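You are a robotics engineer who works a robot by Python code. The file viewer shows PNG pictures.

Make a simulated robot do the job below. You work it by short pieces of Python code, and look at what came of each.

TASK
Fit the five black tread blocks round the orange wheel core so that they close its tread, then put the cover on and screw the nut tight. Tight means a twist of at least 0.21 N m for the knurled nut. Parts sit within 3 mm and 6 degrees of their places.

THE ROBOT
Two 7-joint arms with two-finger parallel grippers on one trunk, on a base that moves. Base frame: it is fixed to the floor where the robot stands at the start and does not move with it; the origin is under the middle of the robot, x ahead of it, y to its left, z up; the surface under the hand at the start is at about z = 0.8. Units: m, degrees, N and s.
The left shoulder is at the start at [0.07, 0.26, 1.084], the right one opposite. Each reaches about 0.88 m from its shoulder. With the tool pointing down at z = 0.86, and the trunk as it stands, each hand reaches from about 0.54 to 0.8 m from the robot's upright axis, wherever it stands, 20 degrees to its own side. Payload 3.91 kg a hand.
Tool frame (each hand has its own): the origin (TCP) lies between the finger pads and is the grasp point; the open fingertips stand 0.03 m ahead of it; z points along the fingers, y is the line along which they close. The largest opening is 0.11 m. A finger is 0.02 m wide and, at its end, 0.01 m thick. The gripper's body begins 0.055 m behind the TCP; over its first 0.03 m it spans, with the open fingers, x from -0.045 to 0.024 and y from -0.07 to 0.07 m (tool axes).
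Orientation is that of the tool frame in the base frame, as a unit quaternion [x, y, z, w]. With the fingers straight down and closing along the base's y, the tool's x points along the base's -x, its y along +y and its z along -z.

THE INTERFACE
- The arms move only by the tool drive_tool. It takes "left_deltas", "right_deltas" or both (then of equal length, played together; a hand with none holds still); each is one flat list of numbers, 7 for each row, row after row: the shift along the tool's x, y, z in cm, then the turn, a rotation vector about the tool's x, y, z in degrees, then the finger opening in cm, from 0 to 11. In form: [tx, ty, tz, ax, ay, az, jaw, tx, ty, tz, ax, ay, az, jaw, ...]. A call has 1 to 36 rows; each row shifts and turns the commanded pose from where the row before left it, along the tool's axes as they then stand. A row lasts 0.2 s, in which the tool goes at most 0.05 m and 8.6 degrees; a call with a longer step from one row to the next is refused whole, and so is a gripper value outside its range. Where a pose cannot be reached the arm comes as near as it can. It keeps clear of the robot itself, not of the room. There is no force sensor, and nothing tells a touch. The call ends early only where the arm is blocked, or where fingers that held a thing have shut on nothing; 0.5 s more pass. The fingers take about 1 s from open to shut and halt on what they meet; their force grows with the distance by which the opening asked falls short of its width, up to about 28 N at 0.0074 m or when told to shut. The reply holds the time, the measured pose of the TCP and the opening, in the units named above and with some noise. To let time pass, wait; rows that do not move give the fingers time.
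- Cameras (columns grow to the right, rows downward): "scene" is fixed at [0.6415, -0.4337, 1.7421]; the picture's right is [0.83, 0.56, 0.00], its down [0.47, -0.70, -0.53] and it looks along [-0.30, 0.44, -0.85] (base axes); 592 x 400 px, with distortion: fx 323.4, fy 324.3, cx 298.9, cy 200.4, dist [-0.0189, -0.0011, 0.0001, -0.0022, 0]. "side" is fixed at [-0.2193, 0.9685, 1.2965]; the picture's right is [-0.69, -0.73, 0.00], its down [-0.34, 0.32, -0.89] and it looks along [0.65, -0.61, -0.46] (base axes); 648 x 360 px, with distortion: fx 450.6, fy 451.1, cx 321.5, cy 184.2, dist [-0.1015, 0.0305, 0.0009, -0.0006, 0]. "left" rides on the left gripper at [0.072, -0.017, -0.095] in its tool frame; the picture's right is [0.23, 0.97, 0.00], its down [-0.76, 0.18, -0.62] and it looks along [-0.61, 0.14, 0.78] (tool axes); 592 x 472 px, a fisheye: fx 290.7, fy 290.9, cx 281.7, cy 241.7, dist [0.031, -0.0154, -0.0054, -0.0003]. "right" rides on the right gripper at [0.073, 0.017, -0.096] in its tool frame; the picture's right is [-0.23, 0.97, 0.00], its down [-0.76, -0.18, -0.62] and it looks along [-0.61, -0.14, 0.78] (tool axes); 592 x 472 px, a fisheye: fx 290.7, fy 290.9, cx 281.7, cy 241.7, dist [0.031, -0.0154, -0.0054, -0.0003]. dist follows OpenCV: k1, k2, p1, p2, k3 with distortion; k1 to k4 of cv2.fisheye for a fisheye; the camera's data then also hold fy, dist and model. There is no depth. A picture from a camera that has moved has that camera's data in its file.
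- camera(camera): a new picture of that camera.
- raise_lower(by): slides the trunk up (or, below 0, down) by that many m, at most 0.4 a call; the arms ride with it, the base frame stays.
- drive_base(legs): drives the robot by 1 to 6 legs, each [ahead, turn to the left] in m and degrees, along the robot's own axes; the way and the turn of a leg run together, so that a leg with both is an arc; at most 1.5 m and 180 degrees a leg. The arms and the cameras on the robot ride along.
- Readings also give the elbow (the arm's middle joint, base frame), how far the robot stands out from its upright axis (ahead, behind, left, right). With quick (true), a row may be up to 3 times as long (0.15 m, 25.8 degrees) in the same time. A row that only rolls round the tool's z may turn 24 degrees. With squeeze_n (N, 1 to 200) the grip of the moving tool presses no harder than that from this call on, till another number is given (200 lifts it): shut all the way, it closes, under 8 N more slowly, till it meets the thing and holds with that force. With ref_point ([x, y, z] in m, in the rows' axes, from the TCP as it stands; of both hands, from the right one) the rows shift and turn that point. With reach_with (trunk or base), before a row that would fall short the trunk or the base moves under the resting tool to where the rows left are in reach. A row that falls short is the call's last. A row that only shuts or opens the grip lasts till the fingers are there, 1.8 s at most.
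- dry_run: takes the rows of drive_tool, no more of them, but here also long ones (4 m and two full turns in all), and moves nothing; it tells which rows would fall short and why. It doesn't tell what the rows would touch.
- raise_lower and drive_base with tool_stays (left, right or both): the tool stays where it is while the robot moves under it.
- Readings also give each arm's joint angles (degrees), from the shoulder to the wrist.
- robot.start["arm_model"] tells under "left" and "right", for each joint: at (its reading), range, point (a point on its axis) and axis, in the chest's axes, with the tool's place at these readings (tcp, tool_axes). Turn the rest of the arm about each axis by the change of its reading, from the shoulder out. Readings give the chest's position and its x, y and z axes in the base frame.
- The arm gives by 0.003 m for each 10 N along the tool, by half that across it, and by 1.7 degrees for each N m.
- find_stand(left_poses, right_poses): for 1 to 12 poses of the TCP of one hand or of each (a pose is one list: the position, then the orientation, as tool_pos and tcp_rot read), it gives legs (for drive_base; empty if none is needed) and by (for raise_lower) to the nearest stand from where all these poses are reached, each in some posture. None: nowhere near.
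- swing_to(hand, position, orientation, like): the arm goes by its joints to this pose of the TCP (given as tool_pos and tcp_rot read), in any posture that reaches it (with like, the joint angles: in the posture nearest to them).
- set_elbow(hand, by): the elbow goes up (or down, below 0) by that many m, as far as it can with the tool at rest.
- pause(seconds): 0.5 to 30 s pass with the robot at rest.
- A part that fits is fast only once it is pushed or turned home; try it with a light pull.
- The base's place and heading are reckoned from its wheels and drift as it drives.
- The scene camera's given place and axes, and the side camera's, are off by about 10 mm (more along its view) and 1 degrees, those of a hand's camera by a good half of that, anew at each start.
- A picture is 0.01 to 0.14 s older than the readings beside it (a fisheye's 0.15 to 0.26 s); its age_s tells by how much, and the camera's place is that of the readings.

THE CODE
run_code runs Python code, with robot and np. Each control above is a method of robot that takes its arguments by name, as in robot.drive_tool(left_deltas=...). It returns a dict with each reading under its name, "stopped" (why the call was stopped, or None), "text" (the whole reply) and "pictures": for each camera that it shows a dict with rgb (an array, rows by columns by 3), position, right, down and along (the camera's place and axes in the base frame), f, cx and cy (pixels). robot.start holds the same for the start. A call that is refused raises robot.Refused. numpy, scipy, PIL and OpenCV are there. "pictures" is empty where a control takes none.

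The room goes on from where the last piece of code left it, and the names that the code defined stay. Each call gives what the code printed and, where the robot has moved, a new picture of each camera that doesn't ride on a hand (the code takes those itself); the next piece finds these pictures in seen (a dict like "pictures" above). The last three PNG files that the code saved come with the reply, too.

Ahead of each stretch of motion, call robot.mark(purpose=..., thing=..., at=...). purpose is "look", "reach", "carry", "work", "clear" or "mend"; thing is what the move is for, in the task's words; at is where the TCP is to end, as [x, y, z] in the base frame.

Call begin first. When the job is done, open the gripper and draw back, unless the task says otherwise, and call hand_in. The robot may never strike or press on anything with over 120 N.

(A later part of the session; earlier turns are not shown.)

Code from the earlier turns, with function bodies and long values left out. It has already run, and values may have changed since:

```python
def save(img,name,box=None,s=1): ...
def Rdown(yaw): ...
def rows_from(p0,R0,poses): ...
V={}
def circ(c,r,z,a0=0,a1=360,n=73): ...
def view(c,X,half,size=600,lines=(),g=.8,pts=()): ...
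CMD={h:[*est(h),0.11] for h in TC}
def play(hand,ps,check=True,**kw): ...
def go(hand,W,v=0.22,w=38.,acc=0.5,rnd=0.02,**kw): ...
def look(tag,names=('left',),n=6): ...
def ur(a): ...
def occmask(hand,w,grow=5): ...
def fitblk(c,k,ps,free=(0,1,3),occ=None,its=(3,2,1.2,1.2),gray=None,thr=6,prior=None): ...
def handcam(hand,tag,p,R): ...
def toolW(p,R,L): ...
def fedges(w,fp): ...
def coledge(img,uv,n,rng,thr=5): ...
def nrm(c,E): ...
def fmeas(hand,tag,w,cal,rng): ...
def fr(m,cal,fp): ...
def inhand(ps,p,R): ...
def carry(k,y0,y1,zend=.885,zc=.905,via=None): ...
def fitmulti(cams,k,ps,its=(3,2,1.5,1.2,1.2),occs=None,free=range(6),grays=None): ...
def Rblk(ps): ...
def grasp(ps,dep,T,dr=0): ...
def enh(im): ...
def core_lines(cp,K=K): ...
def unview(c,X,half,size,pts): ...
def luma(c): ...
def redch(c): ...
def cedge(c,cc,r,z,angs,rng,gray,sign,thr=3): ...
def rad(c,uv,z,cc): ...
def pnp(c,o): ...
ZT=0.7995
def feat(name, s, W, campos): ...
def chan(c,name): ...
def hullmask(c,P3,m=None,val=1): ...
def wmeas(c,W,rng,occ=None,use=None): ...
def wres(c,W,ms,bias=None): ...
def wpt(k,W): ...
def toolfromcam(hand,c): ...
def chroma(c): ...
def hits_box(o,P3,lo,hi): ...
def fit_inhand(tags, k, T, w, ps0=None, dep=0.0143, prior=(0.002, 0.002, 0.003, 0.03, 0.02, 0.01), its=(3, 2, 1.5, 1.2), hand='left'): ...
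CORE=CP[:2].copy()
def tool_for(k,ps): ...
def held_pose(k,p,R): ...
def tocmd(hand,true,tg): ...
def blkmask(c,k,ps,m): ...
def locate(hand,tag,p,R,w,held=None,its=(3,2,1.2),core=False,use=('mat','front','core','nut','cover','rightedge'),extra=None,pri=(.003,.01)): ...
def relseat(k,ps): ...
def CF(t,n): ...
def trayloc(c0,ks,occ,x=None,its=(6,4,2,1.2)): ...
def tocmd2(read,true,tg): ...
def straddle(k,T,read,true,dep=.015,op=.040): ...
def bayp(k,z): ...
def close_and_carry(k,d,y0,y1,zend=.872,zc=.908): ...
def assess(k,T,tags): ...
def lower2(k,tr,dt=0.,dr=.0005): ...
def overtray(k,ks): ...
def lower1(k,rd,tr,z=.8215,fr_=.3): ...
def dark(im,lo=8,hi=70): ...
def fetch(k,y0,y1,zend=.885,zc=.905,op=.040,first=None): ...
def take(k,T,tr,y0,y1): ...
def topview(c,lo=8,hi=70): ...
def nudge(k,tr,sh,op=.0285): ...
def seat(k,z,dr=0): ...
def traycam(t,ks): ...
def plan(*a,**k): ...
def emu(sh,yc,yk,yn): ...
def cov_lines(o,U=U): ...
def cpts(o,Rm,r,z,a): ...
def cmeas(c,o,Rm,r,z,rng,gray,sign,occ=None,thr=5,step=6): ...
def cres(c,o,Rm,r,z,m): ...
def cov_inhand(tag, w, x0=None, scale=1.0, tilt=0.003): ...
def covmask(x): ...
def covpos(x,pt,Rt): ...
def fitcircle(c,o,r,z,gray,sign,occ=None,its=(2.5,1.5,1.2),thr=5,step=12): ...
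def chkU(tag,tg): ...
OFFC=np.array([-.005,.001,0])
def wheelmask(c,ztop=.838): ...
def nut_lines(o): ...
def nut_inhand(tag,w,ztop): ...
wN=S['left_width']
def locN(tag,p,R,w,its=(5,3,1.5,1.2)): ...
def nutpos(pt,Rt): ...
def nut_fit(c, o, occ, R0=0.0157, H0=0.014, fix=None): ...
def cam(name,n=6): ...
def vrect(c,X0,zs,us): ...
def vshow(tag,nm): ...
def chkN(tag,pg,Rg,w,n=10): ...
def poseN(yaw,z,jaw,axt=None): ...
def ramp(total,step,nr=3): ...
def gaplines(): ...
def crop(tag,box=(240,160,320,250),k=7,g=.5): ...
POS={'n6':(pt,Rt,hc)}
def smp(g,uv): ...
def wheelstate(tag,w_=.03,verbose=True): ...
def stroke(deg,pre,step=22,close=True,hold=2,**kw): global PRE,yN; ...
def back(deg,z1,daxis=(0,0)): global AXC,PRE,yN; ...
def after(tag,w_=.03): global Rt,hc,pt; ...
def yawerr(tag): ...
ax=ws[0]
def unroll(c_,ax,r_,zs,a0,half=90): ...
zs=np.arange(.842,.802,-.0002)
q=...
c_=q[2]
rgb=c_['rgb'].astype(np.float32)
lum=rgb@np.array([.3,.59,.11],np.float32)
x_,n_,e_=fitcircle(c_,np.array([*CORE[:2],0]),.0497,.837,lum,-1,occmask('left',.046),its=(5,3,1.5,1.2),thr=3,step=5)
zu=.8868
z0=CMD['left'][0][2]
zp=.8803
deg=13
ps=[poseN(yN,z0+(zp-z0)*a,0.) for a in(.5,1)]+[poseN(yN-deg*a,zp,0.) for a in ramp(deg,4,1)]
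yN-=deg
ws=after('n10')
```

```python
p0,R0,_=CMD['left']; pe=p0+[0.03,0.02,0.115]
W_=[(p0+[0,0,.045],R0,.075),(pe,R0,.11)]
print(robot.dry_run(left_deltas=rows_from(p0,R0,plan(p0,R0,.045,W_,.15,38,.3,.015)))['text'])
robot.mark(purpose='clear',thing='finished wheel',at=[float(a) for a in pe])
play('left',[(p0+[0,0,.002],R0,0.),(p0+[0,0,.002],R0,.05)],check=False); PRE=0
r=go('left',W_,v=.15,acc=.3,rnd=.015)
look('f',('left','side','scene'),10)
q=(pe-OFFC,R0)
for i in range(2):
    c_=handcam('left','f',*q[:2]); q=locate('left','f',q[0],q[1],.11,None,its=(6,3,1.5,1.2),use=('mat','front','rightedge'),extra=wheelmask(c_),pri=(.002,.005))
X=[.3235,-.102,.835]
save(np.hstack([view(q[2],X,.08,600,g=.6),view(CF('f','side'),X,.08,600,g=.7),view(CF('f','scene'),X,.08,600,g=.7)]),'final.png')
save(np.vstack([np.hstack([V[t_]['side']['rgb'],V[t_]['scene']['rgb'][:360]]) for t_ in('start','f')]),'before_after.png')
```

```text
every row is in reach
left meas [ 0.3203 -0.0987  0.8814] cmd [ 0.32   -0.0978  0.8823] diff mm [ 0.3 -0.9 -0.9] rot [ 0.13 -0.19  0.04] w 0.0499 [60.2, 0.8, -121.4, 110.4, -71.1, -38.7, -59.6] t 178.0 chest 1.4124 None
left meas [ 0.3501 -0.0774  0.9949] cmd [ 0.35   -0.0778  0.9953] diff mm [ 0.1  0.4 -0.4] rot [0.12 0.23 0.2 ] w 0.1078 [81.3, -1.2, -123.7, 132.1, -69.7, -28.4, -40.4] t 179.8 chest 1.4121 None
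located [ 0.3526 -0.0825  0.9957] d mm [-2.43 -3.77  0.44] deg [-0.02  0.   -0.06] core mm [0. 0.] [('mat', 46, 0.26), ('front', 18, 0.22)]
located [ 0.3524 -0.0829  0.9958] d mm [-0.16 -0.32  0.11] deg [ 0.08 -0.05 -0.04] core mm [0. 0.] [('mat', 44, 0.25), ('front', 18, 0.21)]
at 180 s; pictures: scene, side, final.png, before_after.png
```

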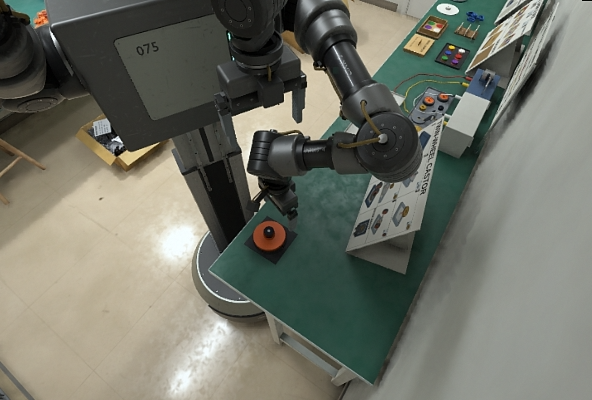

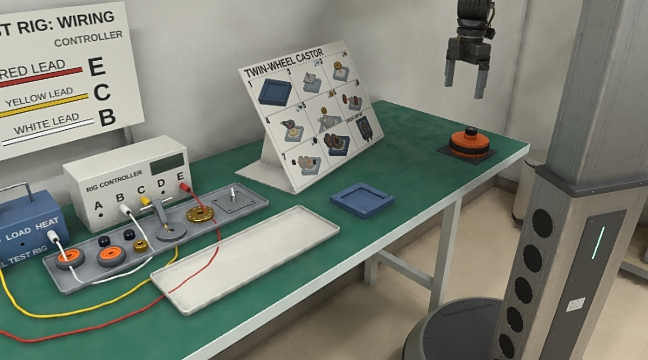

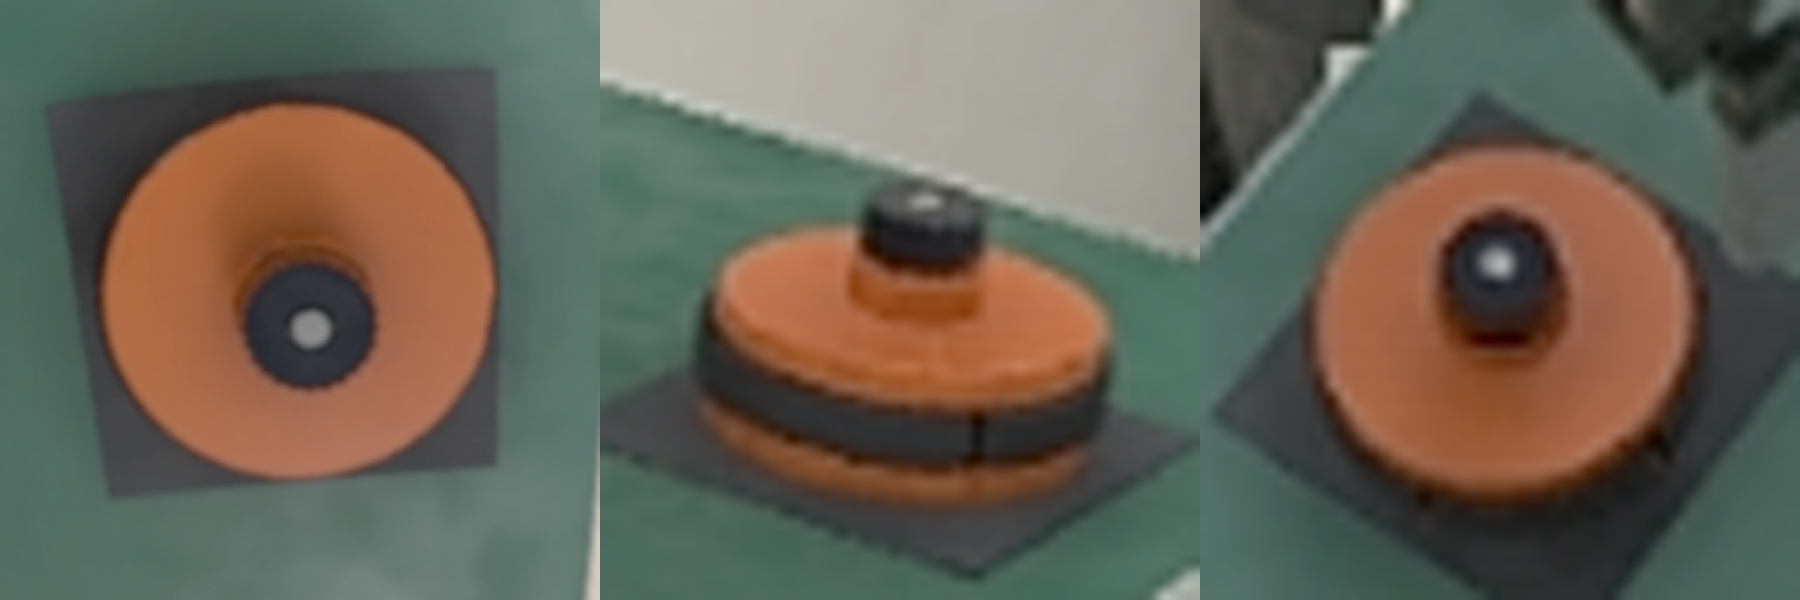

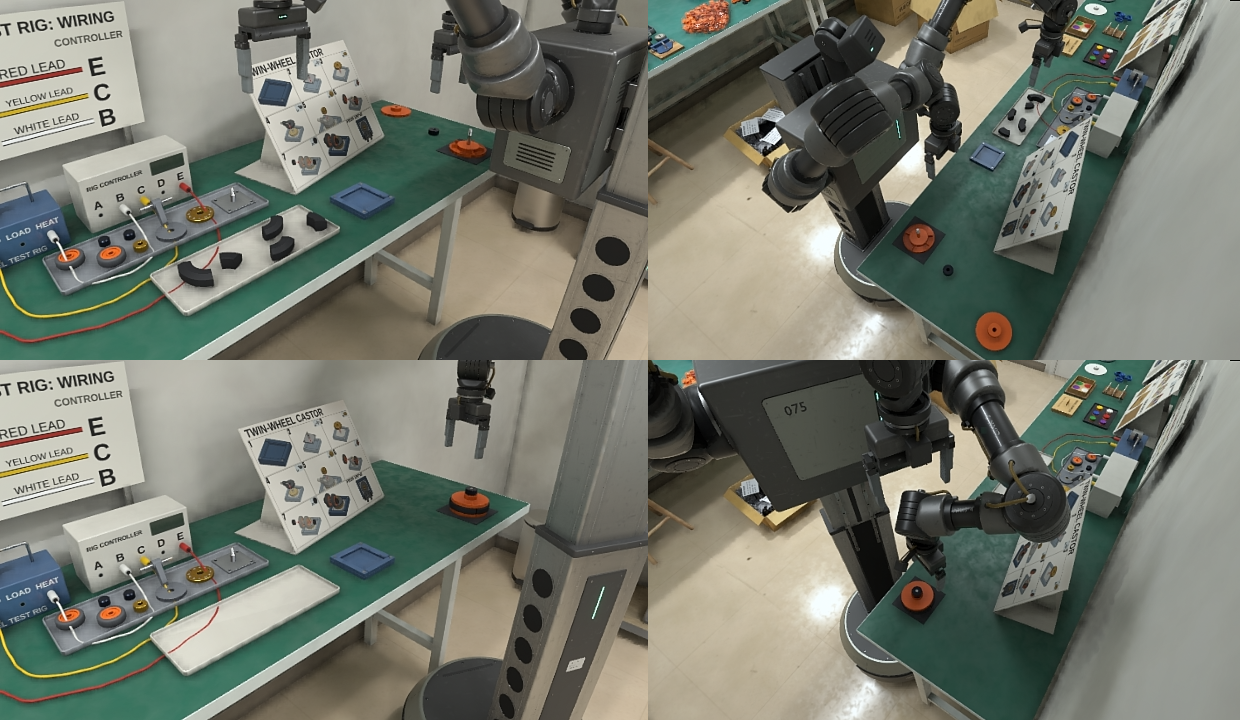

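Request:
hand_in()

```text
Handed in.
```

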